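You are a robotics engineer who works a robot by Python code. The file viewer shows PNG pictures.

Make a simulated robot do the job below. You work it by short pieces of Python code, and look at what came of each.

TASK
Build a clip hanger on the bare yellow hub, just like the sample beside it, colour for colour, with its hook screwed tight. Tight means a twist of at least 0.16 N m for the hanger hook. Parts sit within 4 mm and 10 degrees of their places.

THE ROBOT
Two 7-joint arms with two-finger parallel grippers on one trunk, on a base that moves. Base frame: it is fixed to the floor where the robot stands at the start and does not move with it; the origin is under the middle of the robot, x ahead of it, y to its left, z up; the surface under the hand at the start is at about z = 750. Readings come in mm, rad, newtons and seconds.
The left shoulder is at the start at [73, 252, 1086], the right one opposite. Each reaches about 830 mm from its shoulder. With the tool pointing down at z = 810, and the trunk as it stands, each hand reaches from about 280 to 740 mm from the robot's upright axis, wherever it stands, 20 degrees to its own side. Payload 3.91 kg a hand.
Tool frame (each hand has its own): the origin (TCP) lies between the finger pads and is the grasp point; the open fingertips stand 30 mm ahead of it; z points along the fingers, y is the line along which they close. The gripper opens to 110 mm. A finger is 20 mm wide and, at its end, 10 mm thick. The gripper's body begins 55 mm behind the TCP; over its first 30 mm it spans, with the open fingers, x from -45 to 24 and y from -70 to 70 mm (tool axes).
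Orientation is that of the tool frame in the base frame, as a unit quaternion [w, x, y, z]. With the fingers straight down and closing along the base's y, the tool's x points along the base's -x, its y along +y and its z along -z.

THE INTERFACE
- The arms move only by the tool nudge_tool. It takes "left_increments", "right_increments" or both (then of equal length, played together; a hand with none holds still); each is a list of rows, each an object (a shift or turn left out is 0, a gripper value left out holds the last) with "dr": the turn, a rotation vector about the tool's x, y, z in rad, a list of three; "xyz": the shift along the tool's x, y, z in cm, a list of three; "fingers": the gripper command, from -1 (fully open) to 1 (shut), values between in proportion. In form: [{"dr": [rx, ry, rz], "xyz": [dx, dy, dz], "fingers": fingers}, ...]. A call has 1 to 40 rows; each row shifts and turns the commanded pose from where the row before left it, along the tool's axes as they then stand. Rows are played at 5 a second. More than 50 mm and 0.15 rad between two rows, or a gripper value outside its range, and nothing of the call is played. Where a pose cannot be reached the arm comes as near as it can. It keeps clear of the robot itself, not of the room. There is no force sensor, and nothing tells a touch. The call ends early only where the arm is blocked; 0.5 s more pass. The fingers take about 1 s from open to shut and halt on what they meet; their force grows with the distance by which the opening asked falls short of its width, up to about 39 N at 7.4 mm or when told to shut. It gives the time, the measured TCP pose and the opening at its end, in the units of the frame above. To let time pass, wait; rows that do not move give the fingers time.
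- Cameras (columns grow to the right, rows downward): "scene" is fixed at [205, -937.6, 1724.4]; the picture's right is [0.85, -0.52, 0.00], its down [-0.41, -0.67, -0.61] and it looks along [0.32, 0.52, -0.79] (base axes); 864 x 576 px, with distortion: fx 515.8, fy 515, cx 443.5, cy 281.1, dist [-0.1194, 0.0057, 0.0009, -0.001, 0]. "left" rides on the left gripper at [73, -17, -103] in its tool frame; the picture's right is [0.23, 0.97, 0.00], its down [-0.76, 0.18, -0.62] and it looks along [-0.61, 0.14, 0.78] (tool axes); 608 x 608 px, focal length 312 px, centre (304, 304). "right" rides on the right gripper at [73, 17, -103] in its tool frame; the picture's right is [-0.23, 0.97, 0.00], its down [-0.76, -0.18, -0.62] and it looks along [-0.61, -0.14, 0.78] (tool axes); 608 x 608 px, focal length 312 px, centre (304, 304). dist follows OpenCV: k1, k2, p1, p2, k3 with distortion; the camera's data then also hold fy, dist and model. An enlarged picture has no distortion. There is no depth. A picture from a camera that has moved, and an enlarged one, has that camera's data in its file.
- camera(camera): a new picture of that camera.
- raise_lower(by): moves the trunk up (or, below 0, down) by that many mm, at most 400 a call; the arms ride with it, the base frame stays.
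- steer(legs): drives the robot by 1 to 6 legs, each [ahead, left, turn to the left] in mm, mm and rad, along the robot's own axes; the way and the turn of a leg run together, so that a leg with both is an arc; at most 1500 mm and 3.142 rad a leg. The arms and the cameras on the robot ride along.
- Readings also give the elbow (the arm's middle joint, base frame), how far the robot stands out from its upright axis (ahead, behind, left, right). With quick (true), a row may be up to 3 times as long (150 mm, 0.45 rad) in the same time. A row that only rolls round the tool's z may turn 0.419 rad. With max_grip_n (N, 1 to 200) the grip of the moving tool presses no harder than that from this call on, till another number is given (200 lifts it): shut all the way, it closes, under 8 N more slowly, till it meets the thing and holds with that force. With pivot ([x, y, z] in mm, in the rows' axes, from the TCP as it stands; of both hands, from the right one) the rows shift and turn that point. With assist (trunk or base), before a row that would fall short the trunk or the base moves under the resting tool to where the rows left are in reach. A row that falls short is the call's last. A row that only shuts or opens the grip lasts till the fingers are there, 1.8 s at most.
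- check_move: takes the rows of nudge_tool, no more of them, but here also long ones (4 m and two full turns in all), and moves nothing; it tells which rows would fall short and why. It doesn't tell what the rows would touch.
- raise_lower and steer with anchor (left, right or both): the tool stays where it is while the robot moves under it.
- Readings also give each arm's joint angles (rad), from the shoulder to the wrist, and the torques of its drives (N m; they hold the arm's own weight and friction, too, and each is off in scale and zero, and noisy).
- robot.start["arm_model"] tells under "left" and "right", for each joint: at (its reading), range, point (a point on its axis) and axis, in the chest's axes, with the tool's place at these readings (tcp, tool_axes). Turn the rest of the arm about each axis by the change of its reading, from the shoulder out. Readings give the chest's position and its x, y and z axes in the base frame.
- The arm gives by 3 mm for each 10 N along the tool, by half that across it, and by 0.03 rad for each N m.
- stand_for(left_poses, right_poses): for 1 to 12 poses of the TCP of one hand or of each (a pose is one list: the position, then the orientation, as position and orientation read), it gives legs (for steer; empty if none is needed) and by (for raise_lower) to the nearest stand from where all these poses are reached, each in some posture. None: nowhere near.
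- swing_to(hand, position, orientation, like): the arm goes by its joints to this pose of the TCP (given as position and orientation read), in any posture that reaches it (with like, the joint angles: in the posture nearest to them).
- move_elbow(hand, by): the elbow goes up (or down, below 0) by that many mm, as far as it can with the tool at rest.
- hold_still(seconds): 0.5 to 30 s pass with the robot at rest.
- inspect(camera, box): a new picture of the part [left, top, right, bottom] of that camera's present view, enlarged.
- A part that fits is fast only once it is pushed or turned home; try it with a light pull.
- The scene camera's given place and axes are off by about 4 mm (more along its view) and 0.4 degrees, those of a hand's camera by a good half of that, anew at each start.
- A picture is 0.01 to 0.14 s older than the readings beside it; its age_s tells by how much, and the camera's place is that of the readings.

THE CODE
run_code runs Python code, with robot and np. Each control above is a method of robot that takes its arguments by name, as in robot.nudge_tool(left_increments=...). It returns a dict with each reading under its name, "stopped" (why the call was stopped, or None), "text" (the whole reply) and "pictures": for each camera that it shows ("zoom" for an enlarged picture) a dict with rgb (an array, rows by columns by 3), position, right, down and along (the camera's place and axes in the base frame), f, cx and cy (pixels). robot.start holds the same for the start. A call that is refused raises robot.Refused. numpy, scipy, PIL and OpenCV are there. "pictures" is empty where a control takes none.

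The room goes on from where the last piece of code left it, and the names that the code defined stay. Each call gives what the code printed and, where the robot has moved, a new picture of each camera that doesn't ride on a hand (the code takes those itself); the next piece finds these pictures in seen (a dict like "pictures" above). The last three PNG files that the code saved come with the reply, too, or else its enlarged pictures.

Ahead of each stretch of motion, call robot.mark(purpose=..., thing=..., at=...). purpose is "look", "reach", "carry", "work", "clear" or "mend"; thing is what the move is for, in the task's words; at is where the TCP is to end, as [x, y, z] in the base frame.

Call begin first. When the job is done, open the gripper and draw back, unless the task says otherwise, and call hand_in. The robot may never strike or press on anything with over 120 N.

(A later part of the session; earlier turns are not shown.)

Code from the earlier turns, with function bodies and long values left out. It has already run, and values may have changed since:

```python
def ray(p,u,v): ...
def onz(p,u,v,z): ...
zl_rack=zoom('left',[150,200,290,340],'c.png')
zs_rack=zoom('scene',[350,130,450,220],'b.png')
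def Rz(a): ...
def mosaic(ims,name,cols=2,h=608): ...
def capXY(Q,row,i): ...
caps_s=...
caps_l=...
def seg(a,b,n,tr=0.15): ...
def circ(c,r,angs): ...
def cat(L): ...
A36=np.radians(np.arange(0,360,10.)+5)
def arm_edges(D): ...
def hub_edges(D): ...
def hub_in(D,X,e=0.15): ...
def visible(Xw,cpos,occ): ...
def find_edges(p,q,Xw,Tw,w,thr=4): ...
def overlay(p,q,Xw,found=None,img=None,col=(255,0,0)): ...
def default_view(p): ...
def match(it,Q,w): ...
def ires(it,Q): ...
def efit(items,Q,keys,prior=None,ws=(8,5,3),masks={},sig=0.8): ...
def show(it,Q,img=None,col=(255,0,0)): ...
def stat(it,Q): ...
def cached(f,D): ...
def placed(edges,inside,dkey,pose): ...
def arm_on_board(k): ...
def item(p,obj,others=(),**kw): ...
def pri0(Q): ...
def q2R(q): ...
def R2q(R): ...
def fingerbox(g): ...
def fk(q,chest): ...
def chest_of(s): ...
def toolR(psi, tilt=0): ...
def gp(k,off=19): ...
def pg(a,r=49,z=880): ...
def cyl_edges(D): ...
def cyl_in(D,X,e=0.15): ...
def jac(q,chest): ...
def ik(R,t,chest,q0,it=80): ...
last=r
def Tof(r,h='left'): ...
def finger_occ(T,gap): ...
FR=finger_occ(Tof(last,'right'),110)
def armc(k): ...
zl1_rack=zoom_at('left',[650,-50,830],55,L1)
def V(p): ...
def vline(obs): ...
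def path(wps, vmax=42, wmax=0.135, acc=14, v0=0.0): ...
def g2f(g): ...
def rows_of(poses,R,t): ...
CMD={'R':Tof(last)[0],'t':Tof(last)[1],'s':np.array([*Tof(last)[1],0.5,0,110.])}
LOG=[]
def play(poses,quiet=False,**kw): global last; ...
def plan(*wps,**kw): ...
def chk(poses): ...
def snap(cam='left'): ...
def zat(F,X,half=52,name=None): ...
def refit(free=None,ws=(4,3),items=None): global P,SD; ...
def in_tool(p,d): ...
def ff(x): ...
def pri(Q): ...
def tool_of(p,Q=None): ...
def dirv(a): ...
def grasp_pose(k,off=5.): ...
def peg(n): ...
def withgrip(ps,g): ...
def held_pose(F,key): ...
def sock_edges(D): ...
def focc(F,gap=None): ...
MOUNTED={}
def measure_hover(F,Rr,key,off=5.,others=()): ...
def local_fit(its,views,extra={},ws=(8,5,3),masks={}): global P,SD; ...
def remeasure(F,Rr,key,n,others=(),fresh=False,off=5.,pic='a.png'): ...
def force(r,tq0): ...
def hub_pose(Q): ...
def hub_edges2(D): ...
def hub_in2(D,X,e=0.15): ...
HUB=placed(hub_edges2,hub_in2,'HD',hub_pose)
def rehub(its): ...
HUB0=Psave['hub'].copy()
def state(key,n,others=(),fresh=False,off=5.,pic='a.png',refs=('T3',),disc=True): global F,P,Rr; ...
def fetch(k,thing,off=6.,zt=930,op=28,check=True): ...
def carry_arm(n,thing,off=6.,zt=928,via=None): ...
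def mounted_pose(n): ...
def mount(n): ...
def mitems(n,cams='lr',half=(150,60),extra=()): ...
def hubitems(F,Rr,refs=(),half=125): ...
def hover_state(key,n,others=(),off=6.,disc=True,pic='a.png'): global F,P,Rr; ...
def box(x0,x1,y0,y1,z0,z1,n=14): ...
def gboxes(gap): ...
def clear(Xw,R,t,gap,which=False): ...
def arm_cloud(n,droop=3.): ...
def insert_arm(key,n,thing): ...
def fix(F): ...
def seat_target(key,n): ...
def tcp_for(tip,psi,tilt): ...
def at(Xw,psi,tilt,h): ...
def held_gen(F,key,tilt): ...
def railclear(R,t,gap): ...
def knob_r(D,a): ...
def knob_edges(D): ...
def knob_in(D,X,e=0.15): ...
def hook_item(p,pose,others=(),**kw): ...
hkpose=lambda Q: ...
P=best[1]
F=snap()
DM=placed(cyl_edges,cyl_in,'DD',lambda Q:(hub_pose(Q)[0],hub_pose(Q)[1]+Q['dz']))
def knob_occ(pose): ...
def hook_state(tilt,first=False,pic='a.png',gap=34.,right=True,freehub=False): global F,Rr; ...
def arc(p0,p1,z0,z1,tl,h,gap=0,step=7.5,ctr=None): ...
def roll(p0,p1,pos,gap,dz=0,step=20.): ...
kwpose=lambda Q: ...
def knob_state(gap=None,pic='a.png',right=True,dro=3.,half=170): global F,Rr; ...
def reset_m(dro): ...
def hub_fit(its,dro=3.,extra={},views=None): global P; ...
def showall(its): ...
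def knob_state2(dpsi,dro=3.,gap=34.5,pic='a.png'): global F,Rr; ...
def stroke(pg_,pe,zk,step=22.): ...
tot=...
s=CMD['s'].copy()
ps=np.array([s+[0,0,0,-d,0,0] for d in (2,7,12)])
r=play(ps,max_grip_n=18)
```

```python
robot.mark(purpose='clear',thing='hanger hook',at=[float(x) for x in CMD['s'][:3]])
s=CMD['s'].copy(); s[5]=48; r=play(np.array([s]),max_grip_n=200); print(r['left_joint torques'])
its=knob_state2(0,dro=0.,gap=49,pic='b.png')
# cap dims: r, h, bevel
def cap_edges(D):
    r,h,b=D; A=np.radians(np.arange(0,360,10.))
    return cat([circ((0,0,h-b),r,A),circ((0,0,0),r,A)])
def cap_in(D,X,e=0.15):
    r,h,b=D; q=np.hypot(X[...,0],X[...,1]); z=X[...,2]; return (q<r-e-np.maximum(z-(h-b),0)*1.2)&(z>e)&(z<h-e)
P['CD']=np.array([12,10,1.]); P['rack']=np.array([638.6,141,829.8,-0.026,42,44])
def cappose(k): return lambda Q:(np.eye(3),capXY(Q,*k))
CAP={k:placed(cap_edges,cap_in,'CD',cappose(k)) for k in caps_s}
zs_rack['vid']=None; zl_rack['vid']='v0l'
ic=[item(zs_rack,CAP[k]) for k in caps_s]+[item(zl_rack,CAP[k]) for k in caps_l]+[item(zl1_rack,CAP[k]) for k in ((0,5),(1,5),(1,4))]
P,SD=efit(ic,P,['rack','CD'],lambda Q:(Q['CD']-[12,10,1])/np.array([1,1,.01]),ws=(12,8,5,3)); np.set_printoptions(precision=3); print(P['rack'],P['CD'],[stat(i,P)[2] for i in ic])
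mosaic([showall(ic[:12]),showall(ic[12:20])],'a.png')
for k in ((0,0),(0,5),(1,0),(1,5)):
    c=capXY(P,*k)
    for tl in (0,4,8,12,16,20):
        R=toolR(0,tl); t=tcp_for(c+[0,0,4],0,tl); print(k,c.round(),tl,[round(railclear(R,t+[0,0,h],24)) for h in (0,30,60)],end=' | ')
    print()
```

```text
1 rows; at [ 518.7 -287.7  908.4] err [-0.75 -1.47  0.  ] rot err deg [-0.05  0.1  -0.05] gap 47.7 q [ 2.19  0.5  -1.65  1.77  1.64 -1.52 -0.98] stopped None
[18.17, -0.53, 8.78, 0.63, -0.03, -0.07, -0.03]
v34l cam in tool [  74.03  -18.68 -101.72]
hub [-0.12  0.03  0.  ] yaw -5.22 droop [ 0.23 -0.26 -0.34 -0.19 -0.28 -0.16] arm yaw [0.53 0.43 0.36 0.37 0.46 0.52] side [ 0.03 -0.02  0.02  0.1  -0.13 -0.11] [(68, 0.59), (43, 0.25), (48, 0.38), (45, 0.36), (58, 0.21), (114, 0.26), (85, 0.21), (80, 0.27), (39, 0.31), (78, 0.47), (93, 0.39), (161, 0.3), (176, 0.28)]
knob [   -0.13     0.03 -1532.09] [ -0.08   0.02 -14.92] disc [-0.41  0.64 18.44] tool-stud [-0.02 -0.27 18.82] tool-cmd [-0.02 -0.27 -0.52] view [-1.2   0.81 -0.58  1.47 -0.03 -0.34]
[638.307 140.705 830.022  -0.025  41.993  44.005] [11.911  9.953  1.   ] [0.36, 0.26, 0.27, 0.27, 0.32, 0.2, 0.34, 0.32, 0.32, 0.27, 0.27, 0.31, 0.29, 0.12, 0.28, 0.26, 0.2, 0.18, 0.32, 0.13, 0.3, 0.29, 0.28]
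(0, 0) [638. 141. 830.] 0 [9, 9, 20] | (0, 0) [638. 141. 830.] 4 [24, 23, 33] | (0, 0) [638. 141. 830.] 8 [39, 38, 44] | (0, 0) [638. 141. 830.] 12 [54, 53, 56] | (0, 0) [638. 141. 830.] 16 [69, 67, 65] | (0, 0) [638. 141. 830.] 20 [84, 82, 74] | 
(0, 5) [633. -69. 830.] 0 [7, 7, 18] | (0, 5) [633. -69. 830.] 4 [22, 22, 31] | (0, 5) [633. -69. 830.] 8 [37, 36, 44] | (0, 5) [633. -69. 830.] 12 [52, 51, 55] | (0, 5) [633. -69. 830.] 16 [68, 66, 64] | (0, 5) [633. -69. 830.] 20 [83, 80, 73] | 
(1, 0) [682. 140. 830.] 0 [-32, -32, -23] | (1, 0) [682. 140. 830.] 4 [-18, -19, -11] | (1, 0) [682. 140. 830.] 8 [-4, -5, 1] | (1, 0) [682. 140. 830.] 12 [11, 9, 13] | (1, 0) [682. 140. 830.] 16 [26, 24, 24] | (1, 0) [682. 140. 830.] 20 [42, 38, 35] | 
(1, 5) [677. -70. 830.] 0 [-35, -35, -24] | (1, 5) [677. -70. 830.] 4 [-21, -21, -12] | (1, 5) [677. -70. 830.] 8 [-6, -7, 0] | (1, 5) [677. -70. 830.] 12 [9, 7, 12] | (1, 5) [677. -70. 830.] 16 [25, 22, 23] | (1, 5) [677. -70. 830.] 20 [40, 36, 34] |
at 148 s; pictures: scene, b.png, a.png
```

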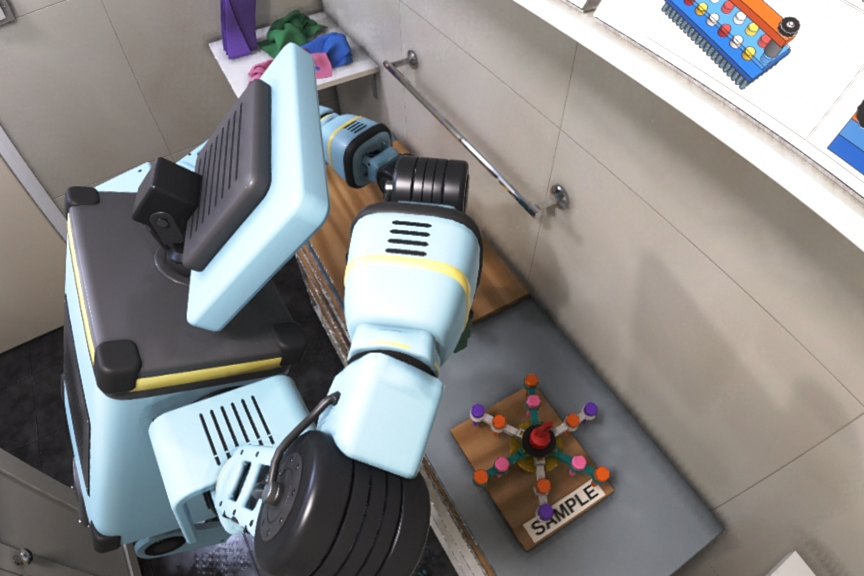

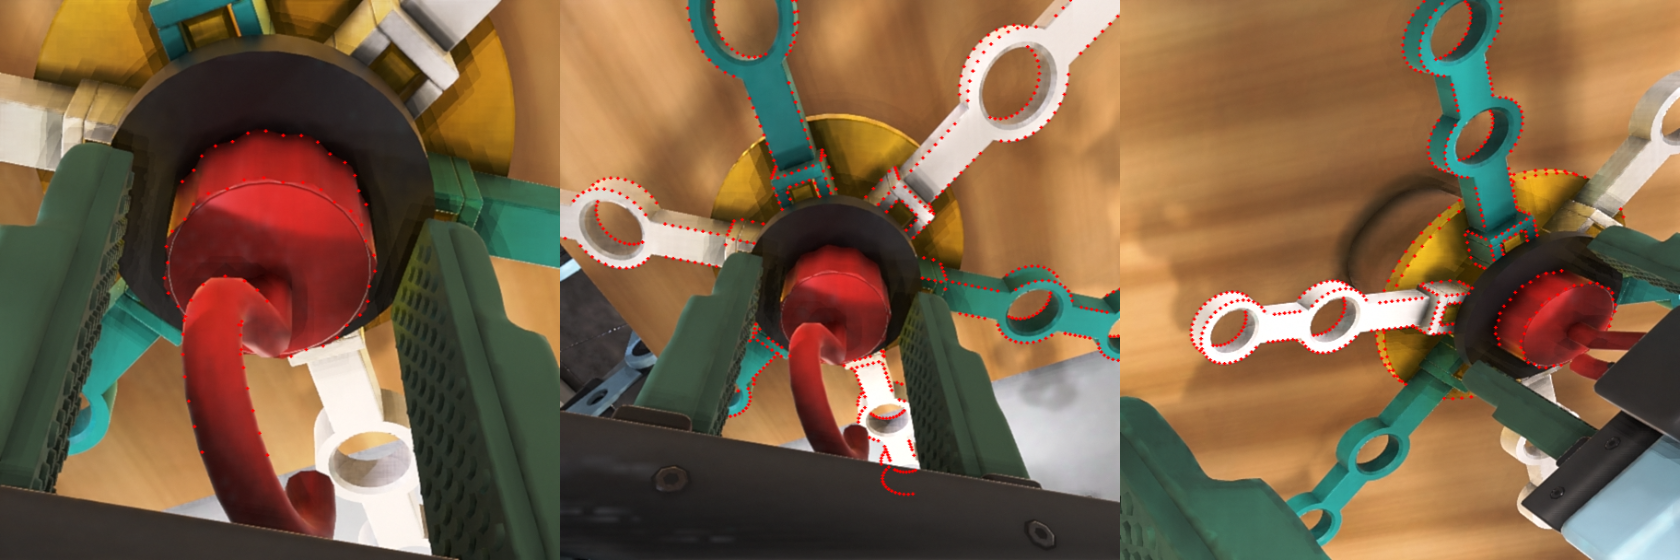

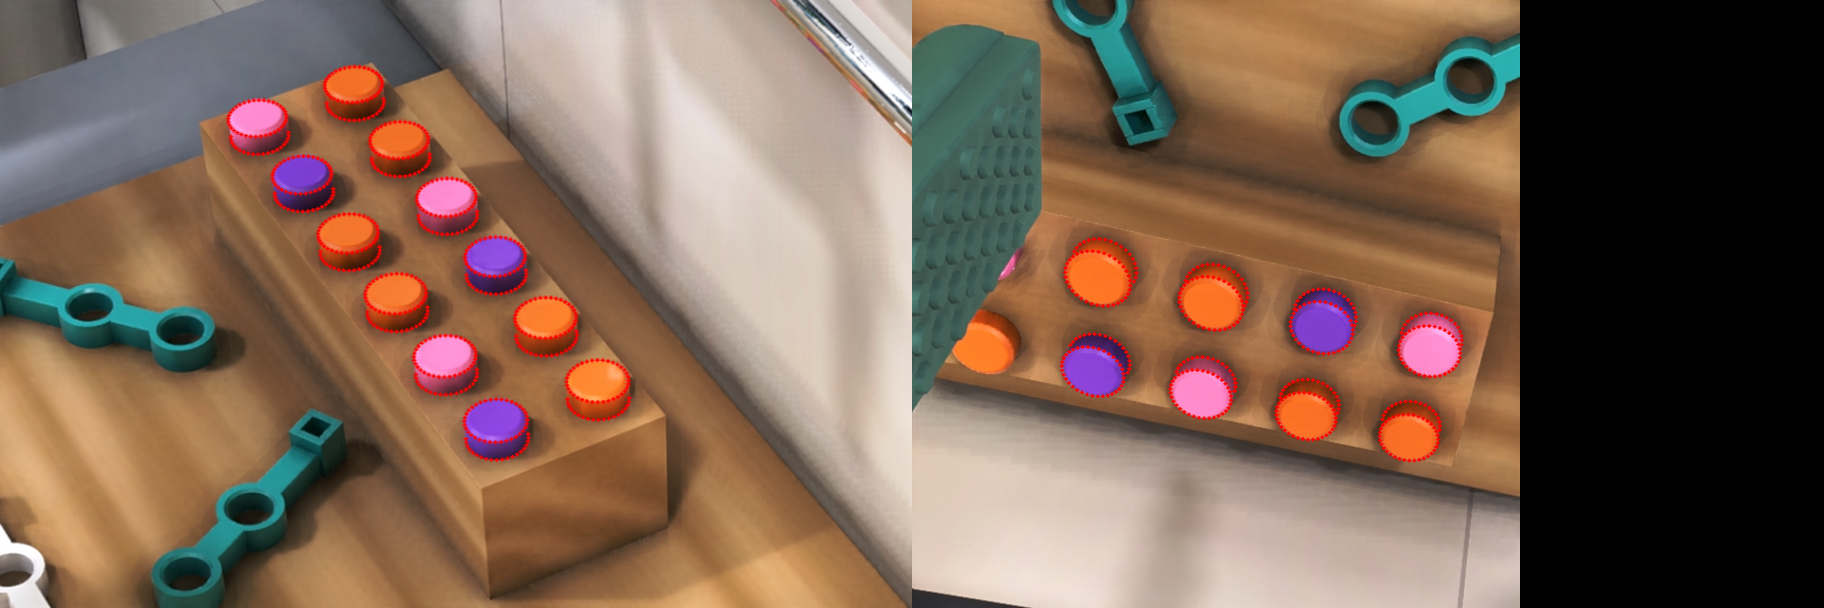

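```python
PSR=float(np.degrees(P['rack'][3]))
def hook_cloud():
    R,t=kwpose(P); D=P['KD']; A=np.radians(np.arange(0,360,12.)); L=[]
    for dr,dy in ((3.4,0),(-3.4,0),(0,3.4),(0,-3.4),(2.4,2.4),(2.4,-2.4)): L.append(np.stack([(D[4]+dr)*np.cos(A),0*A+dy,D[5]+(D[4]+dr)*np.sin(A)],1))
    L+=[circ((0,0,17),17.4,A36)[0],circ((0,0,0),29.5,A36)[0],[[0,0,z] for z in (22,27,32)]]
    return np.vstack(L)@R.T+t
HKC=hook_cloud()
def hanger_cloud():
    X=cached(arm_edges,P['AD'])[0][::2]; L=[HKC]
    for n in range(6): R,t=mounted_pose(n)(P); L.append(X@R.T+t)
    return np.vstack(L)
HC=hanger_cloud()
def clip_grasp(k,tl):
    c=capXY(P,*k); sn=np.sin(np.radians(tl)); xo=min(3.,tl/4)
    tip=c+Rz(np.radians(PSR))@np.array([xo,0,0])+[0,0,1.8+10*sn]
    return tcp_for(tip,PSR,tl),c
def report(ps,skip=0,held=None):
    a=[clear(HC,toolR(p[3],p[4]),p[:3],max(p[5],24)) for p in ps]; b=[railclear(toolR(p[3],p[4]),p[:3],max(p[5],24)) for p in ps]
    print(len(ps),'hanger',[round(x) for x in a],'rail',round(min(b))); return min(a[skip:]),min(b)
tl=6; k=(0,5); g,c=clip_grasp(k,tl); s=CMD['s']; ex_=dirv(np.radians(s[3]+180))
ps=plan(((*(s[:3]+46*ex_+[0,0,12]),s[3],0,48),16,22),((g[0]-4,g[1]-8,g[2]+60,PSR,tl,32),30,42),((*(g+[0,0,13]),PSR,tl,32),0,20))
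a,b=report(ps); assert a>3.5 and b>12 and chk(ps)['text'].startswith('every')
robot.mark(purpose='reach',thing='purple clip',at=[float(x) for x in g])
r=play(ps)
INRACK=set(caps_s)
def rack_fix(k,pic='a.png'):
    global F
    F=snap(); FO=focc(F,F['gap']+1); c=capXY(P,*k); z=zat(F,c+[0,0,5],200); z1=zat(F,c+[0,0,5],70)
    key='c%d%d'%k
    near=[j for j in INRACK if j!=k and abs(j[1]-k[1])<=2]
    its=[item(z1,CAP[k],[FO],ws=4,sg=2)]+[item(z,CAP[j],[FO]+[CAP[i][1] for i in INRACK if i!=j and abs(i[1]-j[1])<=1],ws=1.5,sg=1.5) for j in near]
    local_fit(its,[F['vid']],ws=(10,6,3)); np.set_printoptions(precision=2)
    print('rack view',P[F['vid']]*[1e3,1e3,1e3,1,1,1],SD[F['vid']][3:],'tool-cmd',tool_of(F)[1]-CMD['t'],[stat(i,P)[::2] for i in its])
    if pic: mosaic([show(its[0],P),showall(its[1:]) if near else z['rgb']],pic,h=500)
    return its
its=rack_fix(k)
```

```text
22 hanger [7, 13, 24, 29, 31, 31, 31, 31, 31, 31, 33, 36, 40, 47, 55, 64, 74, 84, 95, 100, 99, 96] rail 27
every row is in reach
22 rows; at [633.6 -71.4 876. ] err [ 2.19 -2.25  0.3 ] rot err deg [-0.03  0.16 -0.17] gap 32.4 q [ 2.15  0.79 -1.72  1.41  1.57 -1.37  0.58] stopped None
v35l cam in tool [  75.35  -15.36 -102.6 ]
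rack view [-0.44  1.42  0.27 -1.28  0.44  0.31] [0.31 0.33 0.19] tool-cmd [ 0.78 -1.76  0.2 ] [(55, 0.52), (36, 0.18), (53, 0.26), (55, 0.39), (0, None), (34, 0.16)]
at 153 s; pictures: scene, a.png
```

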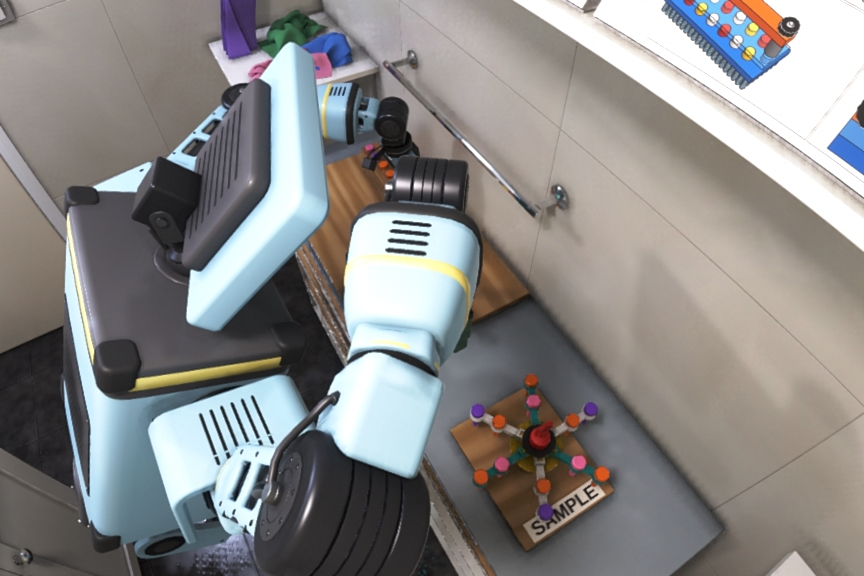

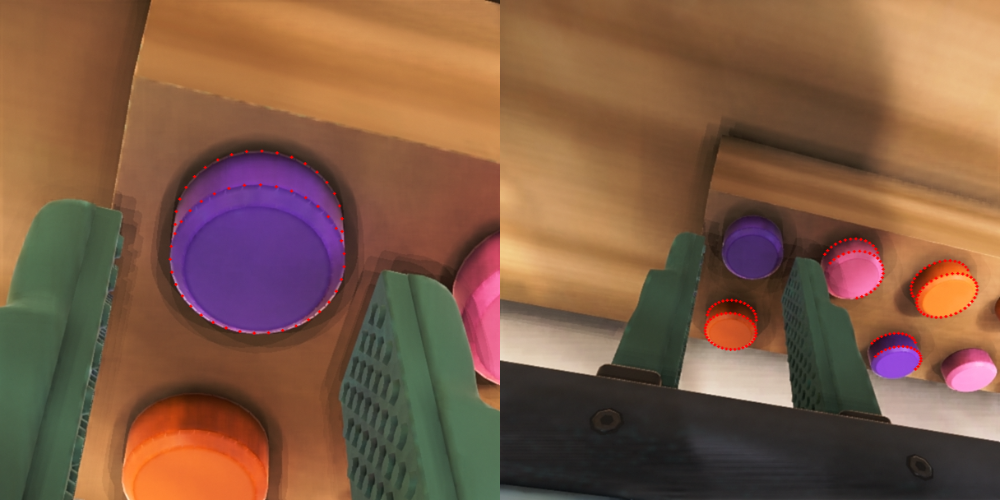

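```python
def take_clip(k,tl,thing,lift=True):
    g,c=clip_grasp(k,tl); g=g+0.3*toolR(PSR,tl)[:,1]; fix(F)
    r=play(withgrip(plan(((*(g+[0,0,8]),PSR,tl,31),2,5),((*g,PSR,tl,31),0,5)),0))
    assert 19<r['left_finger_gap']<25.5 and not r['stopped']
    INRACK.discard(k)
    return g,toolR(PSR,tl).T@(c-g)
g,hc=take_clip(k,tl,'purple clip')
robot.mark(purpose='carry',thing='purple clip',at=[float(x) for x in HUB0[:3]+118*dirv(np.radians(143.7))+[0,0,45]])
tq0=np.array(last['left_joint torques'])
r=play(plan(((*(g+[0,0,64]),PSR,tl,0),0,22)))
F=snap(); Rr=snap('right'); Rr['vid']='vr'; P['vr']=np.zeros(6); S=snap('scene')
c=capXY(P,*k)+[0,0,64]
mosaic([F['rgb'],zat(F,c-[0,0,18],80)['rgb'],zat(F,c-[0,0,35],52)['rgb']],'a.png',cols=3)
```

```text
4 rows; at [630.6 -68.7 862.5] err [-0.82  0.15 -0.2 ] rot err deg [-0.03  0.16 -0.17] gap 22.2 q [ 2.13  0.8  -1.72  1.41  1.55 -1.35  0.58] stopped None
4 rows; at [632.4 -68.4 926.2] err [ 0.98  0.45 -0.5 ] rot err deg [-0.14  0.16 -0.29] gap 22.0 q [ 2.22  0.8  -1.7   1.41  1.61 -1.46  0.57] stopped None
v36l cam in tool [  73.24  -16.15 -103.06]
at 155 s; pictures: scene, a.png
```

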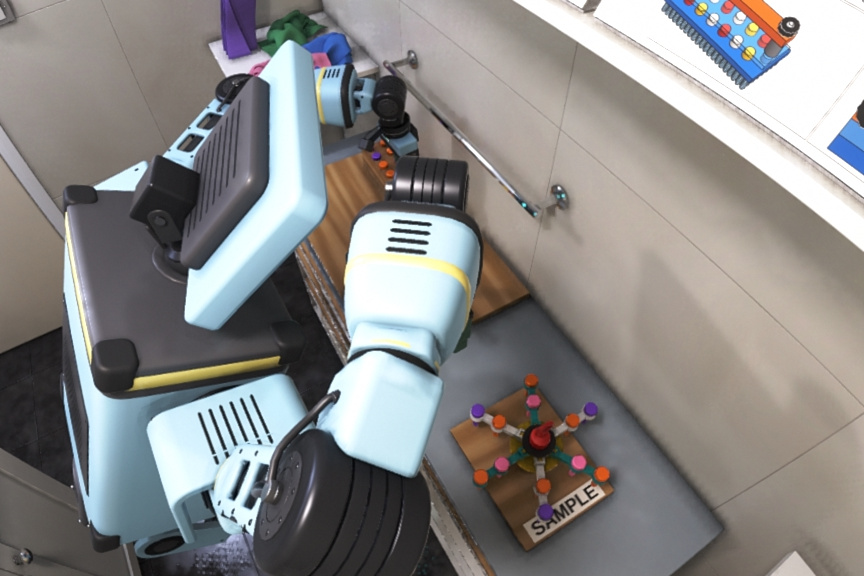

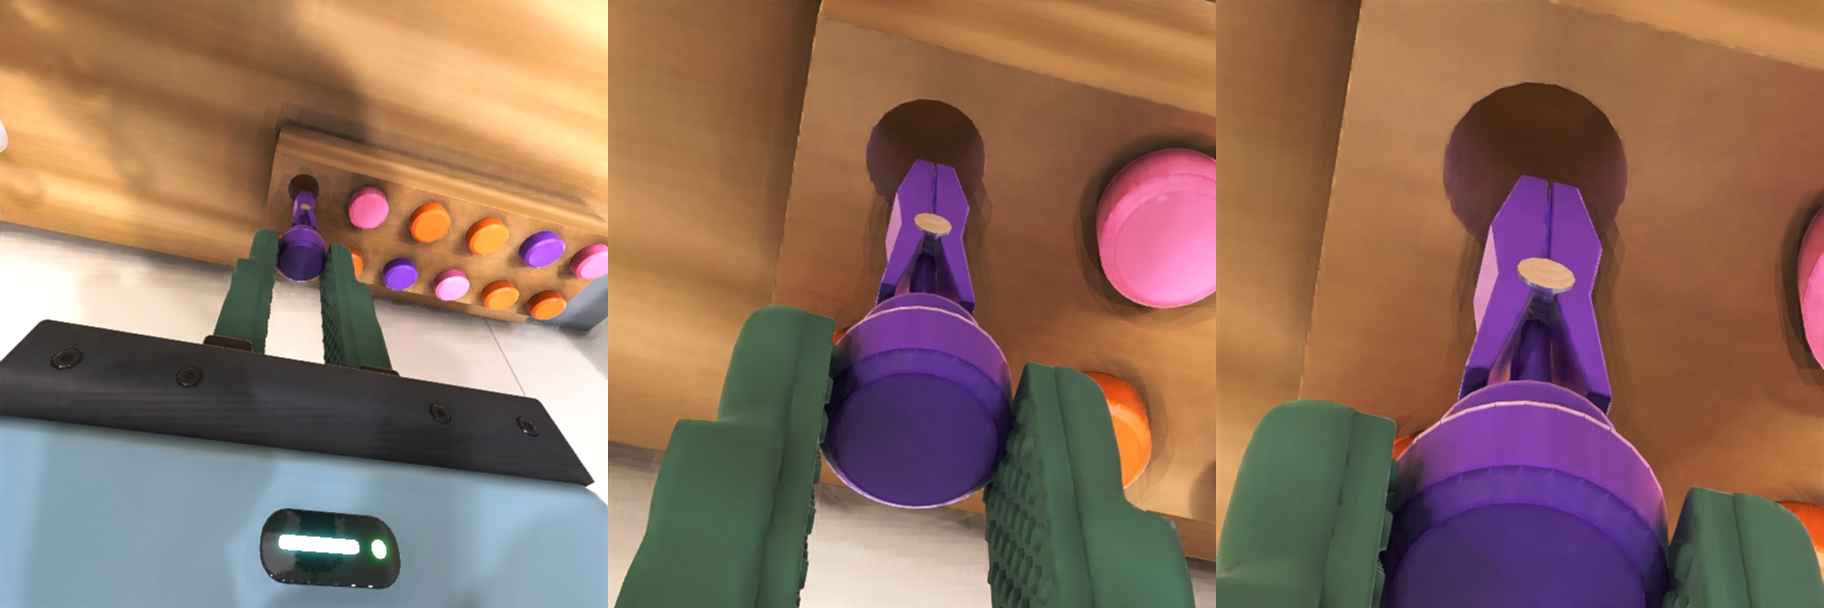

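```python
zc_=zat(F,c-[0,0,35],52); zc2_=zat(F,c-[0,0,18],80); Rt,tt=tool_of(F); vz=V(zc_)
capb=tt+Rt@hc; print('cap bottom',capb)
def onplane(p,u,v,X0,n):
    o,d=ray(p,u,v); return o+d*((X0-o)@n)/(d@n)
nx=dirv(np.radians(PSR))
pts={'tipL':(305,175),'tipR':(363,188),'shL':(274,226),'shR':(386,249),'hdL':(250,365),'hdR':(394,397),'pin':(330,274)}
W_={k_:onplane(vz,*uv,capb-4*nx,nx) for k_,uv in pts.items()}
for k_ in W_: print(k_,Rz(-np.radians(PSR))@(W_[k_]-capb))
for a_,b_ in (('tipL','tipR'),('shL','shR'),('hdL','hdR')):
    z_=(W_[a_][2]+W_[b_][2])/2; d=onz(vz,*pts[b_],z_)-onz(vz,*pts[a_],z_); print(a_,np.degrees(np.arctan2(d[1],d[0]))-90)
def ring(n,j):
    R,t=mounted_pose(n)(P); return t+R@np.array([(46,88)[j],0,11.75])
def armdeg(n): R,t=mounted_pose(n)(P); return float(np.degrees(np.arctan2(R[1,0],R[0,0])))
def ring_psi(n): return (armdeg(n)+90+90)%180-90
for n in range(6):
    for j in (0,1):
        o=[]
        for tl_ in (6,15):
            R=toolR(ring_psi(n),tl_); t=tcp_for(ring(n,j)+[0,0,1.8+10*np.sin(np.radians(tl_))],ring_psi(n),tl_)
            o.append((round(clear(HKC,R,t,31)),round(min(railclear(R,t+[0,0,h],31) for h in (0,30,60,90)))))
        print(n,j,ring(n,j).round(1),round(ring_psi(n),1),o)
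```

```text
cap bottom [633.59 -67.76 893.84]
tipL [ -4.    -2.79 -55.09]
tipR [ -4.     3.3  -55.27]
shL [ -4.    -5.43 -42.33]
shR [ -4.     5.76 -42.98]
hdL [ -4.    -6.29 -15.54]
hdR [ -4.     6.53 -15.53]
pin [ -4.     0.32 -35.23]
tipL -0.6896846936117527
shL 0.15601836727132934
hdL -1.4700492486100956
0 0 [ 588.8 -255.8  860. ] -66.2 [(15, 46), (16, 53)]
0 1 [ 627.2 -238.8  859.9] -66.2 [(54, 8), (54, 16)]
1 0 [ 527.8 -210.8  860.3] -6.3 [(11, 129), (14, 142)]
1 1 [ 532.4 -169.1  860.5] -6.3 [(47, 125), (48, 139)]
2 0 [ 458.4 -241.2  860.2] 53.7 [(15, 179), (18, 188)]
2 1 [ 424.6 -216.3  860.5] 53.7 [(53, 214), (55, 222)]
3 0 [ 449.9 -316.5  860.4] -66.3 [(16, 183), (19, 189)]
3 1 [ 411.4 -333.4  860.5] -66.3 [(55, 221), (57, 227)]
4 0 [ 510.7 -361.6  860.4] -6.2 [(11, 141), (15, 155)]
4 1 [ 506.1 -403.3  860.6] -6.2 [(47, 145), (48, 158)]
5 0 [ 580.4 -331.3  860.2] 53.8 [(14, 55), (16, 64)]
5 1 [ 614.3 -356.1  860.3] 53.8 [(53, 20), (53, 30)]
at 155 s; pictures: 403_zoom.png, 404_zoom.png
```

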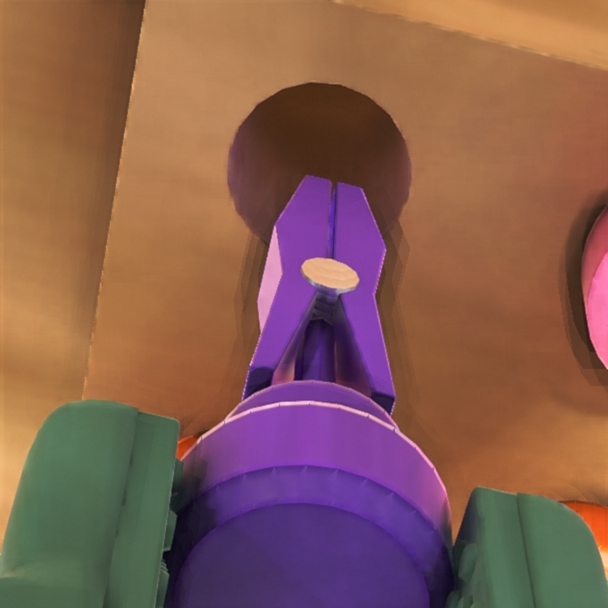

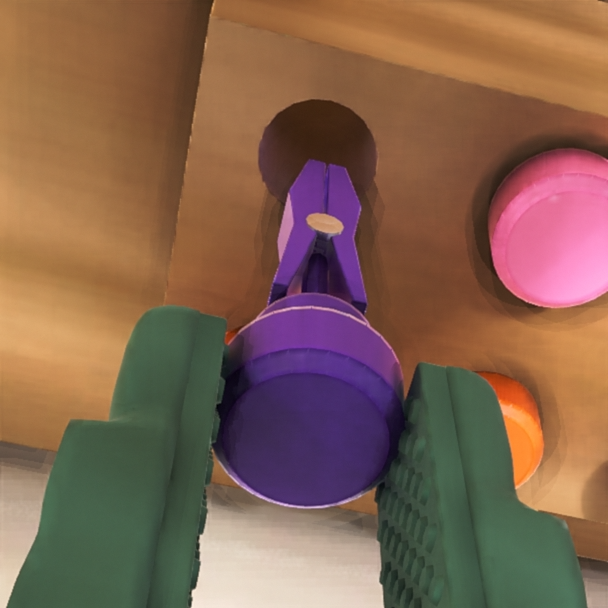

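```python
PLACED={}
def all_cloud():
    L=[HC]+[np.vstack([circ(ring(*q)+[0,0,10],12,A36)[0],[ring(*q)+[0,0,10]]]) for q in PLACED]
    L+=[np.vstack([circ(capXY(P,*q)+[0,0,10],12,A36[::2])[0]]) for q in INRACK]
    return np.vstack(L)
def clip_clear(C,p,hc):
    b=p[:3]+toolR(p[3],p[4])@hc; d=C-b; dz=np.maximum(np.maximum(-55-d[:,2],d[:,2]-10),0); dr=np.maximum(np.hypot(d[:,0],d[:,1])-np.where(d[:,2]<-15,8,12),0)
    return float(np.hypot(dz,dr).min())
def via_for(a,b,z,psi,tl,gap,rmin=66):
    a2,b2,h=np.array(a[:2]),np.array(b[:2]),HUB0[:2]; u=(b2-a2)/np.linalg.norm(b2-a2); s=(h-a2)@u
    q=a2+u*s; d=np.linalg.norm(q-h)
    if s<0 or s>np.linalg.norm(b2-a2) or d>rmin: return []
    v=h+(q-h)/d*(rmin+12); return [((v[0],v[1],z,psi,tl,gap),45,42)]
def carry_clip(q,tl,hc,thing,lift=None,dpsi=0.,dry=False):
    psi=ring_psi(q[0])+dpsi; hov=at(ring(*q)+[0,0,61],psi,tl,hc); s=CMD['s']; zt=hov[2]+14
    w=[]
    if lift is not None: w=[((*(lift+[0,0,58]),s[3],tl,0),0,24),((*(lift+[-4,0,84]),s[3],tl,0),24,42)]; a=lift
    else: a=s[:3]
    u=(hov-a)[:2]; u/=np.linalg.norm(u)
    vi=via_for(a,hov,zt,psi,tl,0)
    if not vi and lift is None: w.append(((*(a[:2]+u*60),zt-8,s[3]+.25*(psi-s[3]),tl,0),40,42))
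    ps=plan(*w,*vi,((hov[0],hov[1],zt,psi,tl,0),16,42),((*hov,psi,tl,0),0,10))
    C=all_cloud(); cc=[clip_clear(C,p,hc) for p in ps]; gc=[clear(C,toolR(p[3],p[4]),p[:3],24) for p in ps]; rc=min(railclear(toolR(p[3],p[4]),p[:3],24) for p in ps)
    print(len(ps),'clip',[round(x) for x in cc],'grip',round(min(gc)),'rail',round(rc))
    assert min(cc)>3 and min(gc)>6 and rc>11
    rr=robot.check_move(left_increments=rows_of(ps,CMD['R'],CMD['t'])[0]); assert rr['text'].startswith('every'),rr['text']
    if dry: return psi
    robot.mark(purpose='carry',thing=thing,at=[float(x) for x in hov-[0,0,61]])
    r=play(ps); assert 19<r['left_finger_gap']<25.5 and not r['stopped']; return psi
# clip dims: length, half thickness, tip w, shoulder w, shoulder z, handle w, handle z, waist w, waist z
def clip_edges(D):
    Ln,th,tw,sw,sz,hw,hz,ww,wz=D; L=[cached(cap_edges,P['CD'])]
    for x in (-th,th):
        for s in (1,-1):
            L+=[seg((x,s*tw,-Ln),(x,s*sw,sz),6),seg((x,s*sw,sz),(x,s*ww,wz),4),seg((x,s*ww,wz),(x,s*hw,hz),8)]
    L+=[seg((-th,.6,-Ln),(-th,tw,-Ln),4),seg((-th,-.6,-Ln),(-th,-tw,-Ln),4)]
    return cat(L)
def clip_in(D,X,e=0.15):
    Ln,th,tw,sw,sz,hw,hz,ww,wz=D; x,y,z=X[...,0],X[...,1],X[...,2]
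    w=np.interp(z,[-Ln,sz,wz,hz],[tw,sw,ww,hw])
    return cap_in(P['CD'],X,e)|((np.hypot(x,y)<9.2)&(z<=.2)&(z>-12))|((abs(x)<th-e)&(abs(y)<w-e)&(z>-Ln+e)&(z<-12))
P['LD']=np.array([55,4,3.05,5.6,-42.6,6.4,-15.5,4.6,-34.])
q=(2,1); psi=carry_clip(q,tl,hc,'purple clip')
def clip_state(q,tl,hc=None,pic='a.png',right=True,calib=False,gap=24.2):
    global F,Rr
    n,j=q; F=snap(); Rr=snap('right'); Rr['vid']='vr'; P['vr']=np.zeros(6)
    if hc is not None: P['hc']=np.r_[0,0,0,hc]
    pose=held_gen(F,'hc',tl); CL=placed(clip_edges,clip_in,'LD',pose); FO=focc(F,gap); KO=knob_occ(kwpose)
    po=[(lambda Q,c=ring(*p_):(lambda Y: clip_in(Q['LD'],Y-c))) for p_ in PLACED]
    oth=[FO,CL[1],KO,DM[1]]+po; b=pose(P)[1]; rg=ring(*q)
    z1=zat(F,b-[0,0,22],80); z2=zat(F,rg,62); z3=F
    its=[item(z1,CL,[FO],ws=3,sg=1.5),item(z2,MOUNTED[n],oth,ws=3,sg=1.3)]
    zw=zat(F,(rg+HUB0[:3])/2,230)
    its+=[item(zw,MOUNTED[m],oth+[HUB[1]],ws=1.3,sg=1.6) for m in range(6)]+[item(zw,HUB,oth+[m[1] for m in MOUNTED.values()],ws=1.3,sg=1.2)]
    zr=zat(Rr,b-[0,0,30],62)
    if right: its+=[item(zr,CL,[FO,FR,KO],ws=1.5,sg=1.5),item(zr,MOUNTED[n],oth+[FR],ws=1.5,sg=1.5)]
    ex={'hc':(P['hc'].copy(),np.array([.03,.08,.3,2,.7,1.5])),'hub':(P['hub'].copy(),np.array([.3,.3,.2,.05])),'ht':(np.zeros(2),np.array([.01,.01]))}
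    if calib: ex['LD']=(P['LD'].copy(),np.array([2,.5,.5,.5,2,.5,.01,1,3]))
    local_fit(its,[F['vid']]+['vr']*right,ex,ws=(12,8,5,3))
    Rw,tw=pose(P); rg=ring(*q); np.set_printoptions(precision=2)
    print('cap-ring',tw-rg,'lean',np.degrees(Rw[:2,2]),'pin-tangent %.1f'%((np.degrees(np.arctan2(Rw[1,0],Rw[0,0]))-armdeg(n))%180-90),'held',np.degrees(P['hc'][:3]),P['hc'][3:],'| hub yaw %.2f'%np.degrees(P['hub'][3]-HUB0[3]),'tilt',np.degrees(P['ht']),'tool-cmd',tool_of(F)[1]-CMD['t'])
    print([stat(i,P)[::2] for i in its])
    if pic: mosaic([show(its[0],P),show(its[1],P),showall(its[2:9]),showall(its[9:]) if right else zr['rgb']],pic,cols=2,h=520)
    return its
for n in range(6): P['m%d'%n]=np.array([0,np.radians(-.15),np.radians(.45),0,0,.4])
its=clip_state(q,tl,hc,calib=True); print(P['LD'])
```

```text
11 clip [28, 44, 68, 39, 17, 17, 36, 24, 20, 15, 8] grip 63 rail 42
11 rows; at [ 425.6 -216.7  952.7] err [ 2.25  0.73 -1.45] rot err deg [-0.19 -0.   -0.24] gap 22.0 q [ 2.4   0.76 -1.68  2.22  1.72 -1.59  2.37] stopped None
v37l cam in tool [  73.39  -15.26 -103.78]
cap-ring [ 0.88  2.91 61.49] lean [0.28 0.5 ] pin-tangent 0.3 held [0.02 0.33 0.91] [ 1.15  0.06 32.65] | hub yaw -5.01 tilt [-0.13  0.07] tool-cmd [0.34 1.98 0.13]
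[(90, 0.21), (77, 0.52), (104, 0.65), (155, 0.26), (168, 0.24), (84, 0.24), (44, 0.31), (23, 0.66), (57, 0.55), (0, None), (32, 0.66)]
[ 56.12   3.81   2.83   5.49 -43.92   6.6  -15.5    4.41 -34.38]
at 158 s; pictures: scene, a.png
```

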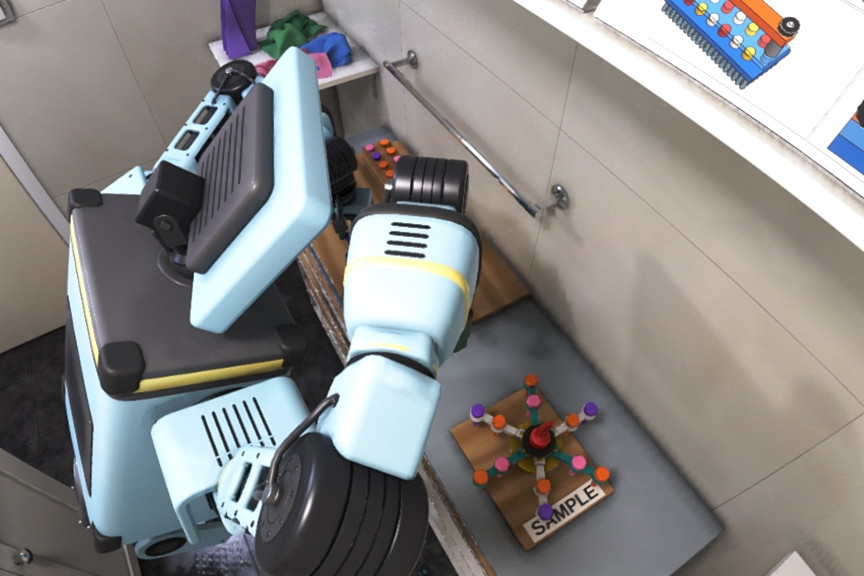

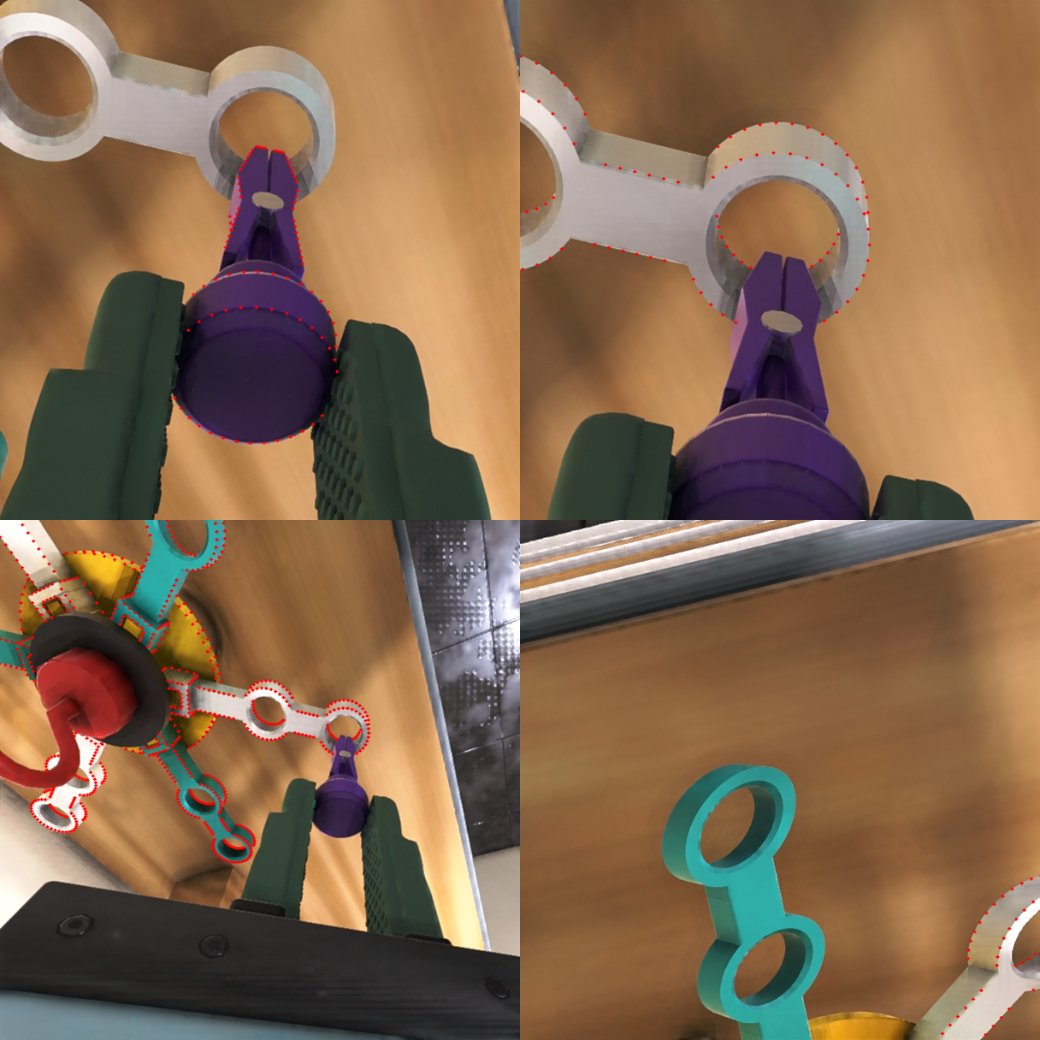

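```python
def lower_clip(q,tl,psi,zend=0.):
    fix(F); h=P['hc'][3:].copy(); rg=ring(*q); tq0=np.array(last['left_joint torques'])
    z0=(CMD['t']+toolR(psi,tl)@h-rg)[2]; T=lambda z:(*at(rg+[0,0,z],psi,tl,h),psi,tl,0)
    r=play(plan((T(z0-5),3,5),(T(17),0,14),(T(zend),0,6)))
    f=force(r,tq0); print('force',f); return tq0,T,f
tq0,T,f=lower_clip(q,tl,psi)
its=clip_state(q,tl,right=False)
```

```text
7 rows; at [ 422.4 -219.   892.8] err [-0.38 -0.49  0.01] rot err deg [-0.14  0.15 -0.23] gap 22.0 q [ 2.29  0.74 -1.77  2.25  1.55 -1.5   2.42] stopped None
force [-3.7   2.14  2.68]
v38l cam in tool [  72.99  -15.29 -102.7 ]
cap-ring [-0.88  0.06  0.85] lean [0.16 0.4 ] pin-tangent -0.5 held [0.01 0.3  0.59] [ 1.24 -0.   32.54] | hub yaw -4.65 tilt [-0.1   0.05] tool-cmd [-1.33 -0.27  0.72]
[(78, 0.2), (29, 0.72), (54, 0.54), (70, 0.6), (131, 0.41), (92, 0.41), (6, 1.91), (0, None), (37, 0.61)]
at 160 s; pictures: scene, a.png
```

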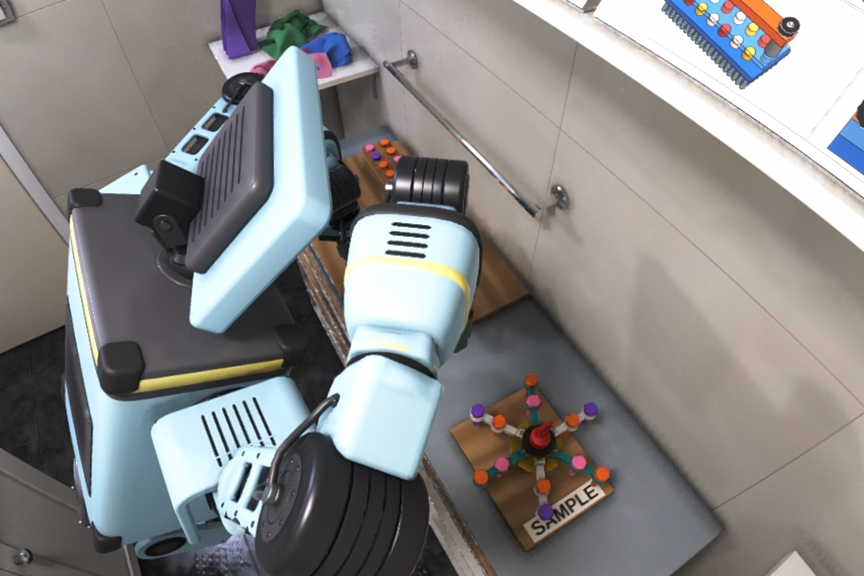

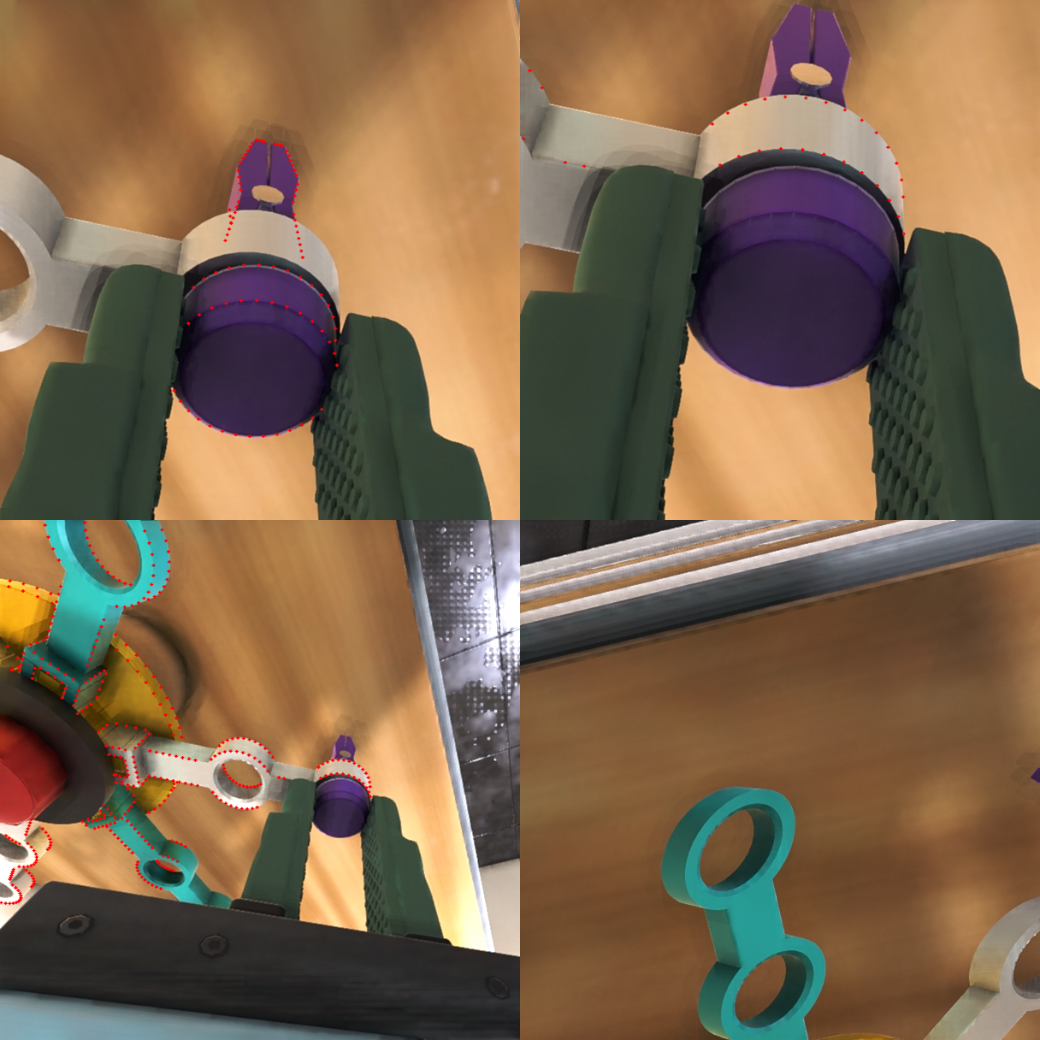

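```python
def release_clip(q,thing,T,z=-0.7):
    robot.mark(purpose='clear',thing=thing,at=[float(x) for x in T(z)[:3]])
    a=np.array(T(z),float); b=a.copy(); b[5]=31
    r=play(np.array([a,b]) if abs(CMD['t'][2]-a[2])>0.3 else np.array([b]),quiet=True); PLACED[q]=thing; assert r['left_finger_gap']>29
def reach_clip(k,tl,thing):
    g,c=clip_grasp(k,tl); s=CMD['s']; zt=917
    vi=via_for(s[:3],g,zt,s[3]*.75,s[4],31,rmin=66)
    ps=plan(((s[0],s[1],zt,s[3],s[4],31),12,20),*vi,((g[0]-3,g[1]-4,g[2]+42,PSR,tl,31.5),22,42),((*(g+[0,0,12.5]),PSR,tl,31.5),0,20))
    C=all_cloud(); gc=[clear(C,toolR(p[3],p[4]),p[:3],31) for p in ps]; rc=min(railclear(toolR(p[3],p[4]),p[:3],31) for p in ps)
    print(len(ps),'grip',[round(x) for x in gc],'rail',round(rc)); assert min(gc[2:-1])>5.5 and rc>11
    rr=robot.check_move(left_increments=rows_of(ps,CMD['R'],CMD['t'])[0]); assert rr['text'].startswith('every'),rr['text']
    robot.mark(purpose='reach',thing=thing,at=[float(x) for x in g])
    r=play(ps); assert not r['stopped']
release_clip(q,'purple clip',T)
k=(0,4); tl=6; reach_clip(k,tl,'pink clip'); its=rack_fix(k)
```

```text
11 grip [5, 16, 33, 25, 20, 30, 60, 40, 32, 14, 6] rail 27
11 rows; at [633.7 -27.9 874.2] err [ 1.24 -0.73 -1.  ] rot err deg [-0.14 -0.19 -0.29] gap 31.2 q [ 2.19  0.86 -1.75  1.38  1.59 -1.36  0.48] stopped None
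v39l cam in tool [  73.35  -14.66 -101.78]
rack view [-1.65  1.45 -2.2  -1.59 -0.14 -0.37] [0.3  0.33 0.17] tool-cmd [ 0.97  0.4  -1.68] [(54, 0.48), (30, 0.51), (16, 0.21), (37, 0.31), (54, 0.34), (55, 0.4), (0, None)]
at 163 s; pictures: scene, a.png
```

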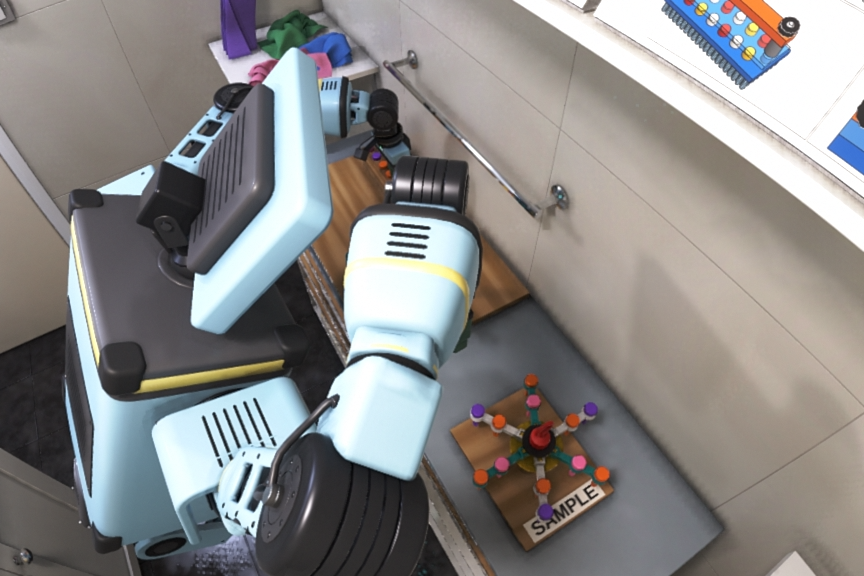

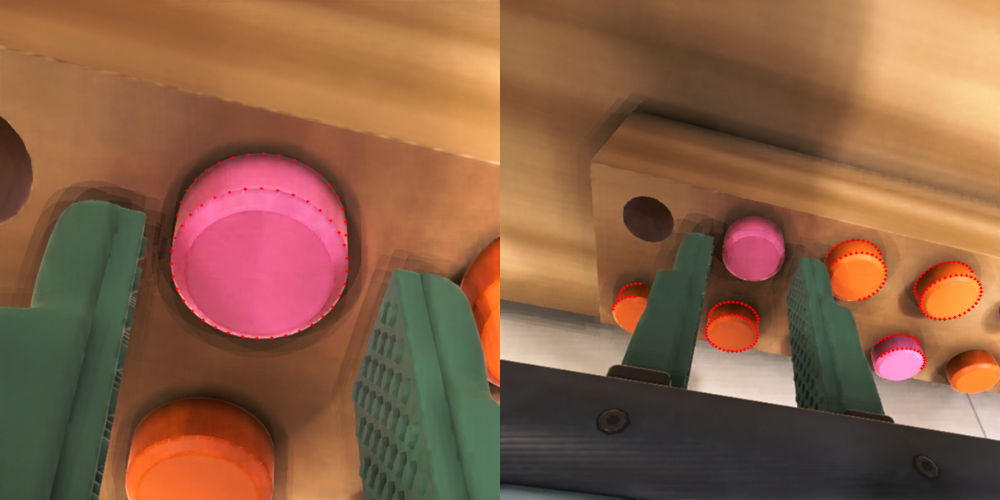

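```python
g,hc=take_clip(k,tl,'pink clip')
q=(3,0); psi=carry_clip(q,tl,hc,'pink clip',lift=g)
its=clip_state(q,tl,hc,calib=True); print(P['LD'])
```

```text
4 rows; at [629.9 -27.6 862.1] err [-2.57 -0.73 -0.6 ] rot err deg [-0.03 -0.31 -0.17] gap 22.0 q [ 2.17  0.86 -1.75  1.39  1.58 -1.35  0.49] stopped None
16 clip [18, 22, 22, 32, 56, 75, 50, 20, 11, 16, 27, 19, 23, 20, 15, 8] grip 9 rail 27
16 rows; at [ 448.6 -314.7  953.4] err [-0.99  0.94 -0.49] rot err deg [ 0.04 -0.04 -0.2 ] gap 21.9 q [ 2.31  0.54 -1.61  2.04  1.72 -1.45  0.35] stopped None
v40l cam in tool [  72.92  -17.22 -102.87]
cap-ring [-0.91 -0.38 60.24] lean [ 0.14 -0.69] pin-tangent 13.9 held [ 0.17  0.65 13.83] [ 0.33 -0.25 33.73] | hub yaw -4.80 tilt [-0.13  0.07] tool-cmd [-1.66  1.18  0.18]
[(90, 0.44), (94, 0.54), (130, 0.29), (101, 0.37), (125, 0.32), (162, 0.29), (102, 0.16), (118, 0.44), (58, 0.38), (67, 0.69), (173, 0.37)]
[ 54.62   5.06   2.77   5.6  -41.85   6.55 -15.5    5.09 -29.48]
at 168 s; pictures: scene, a.png
```

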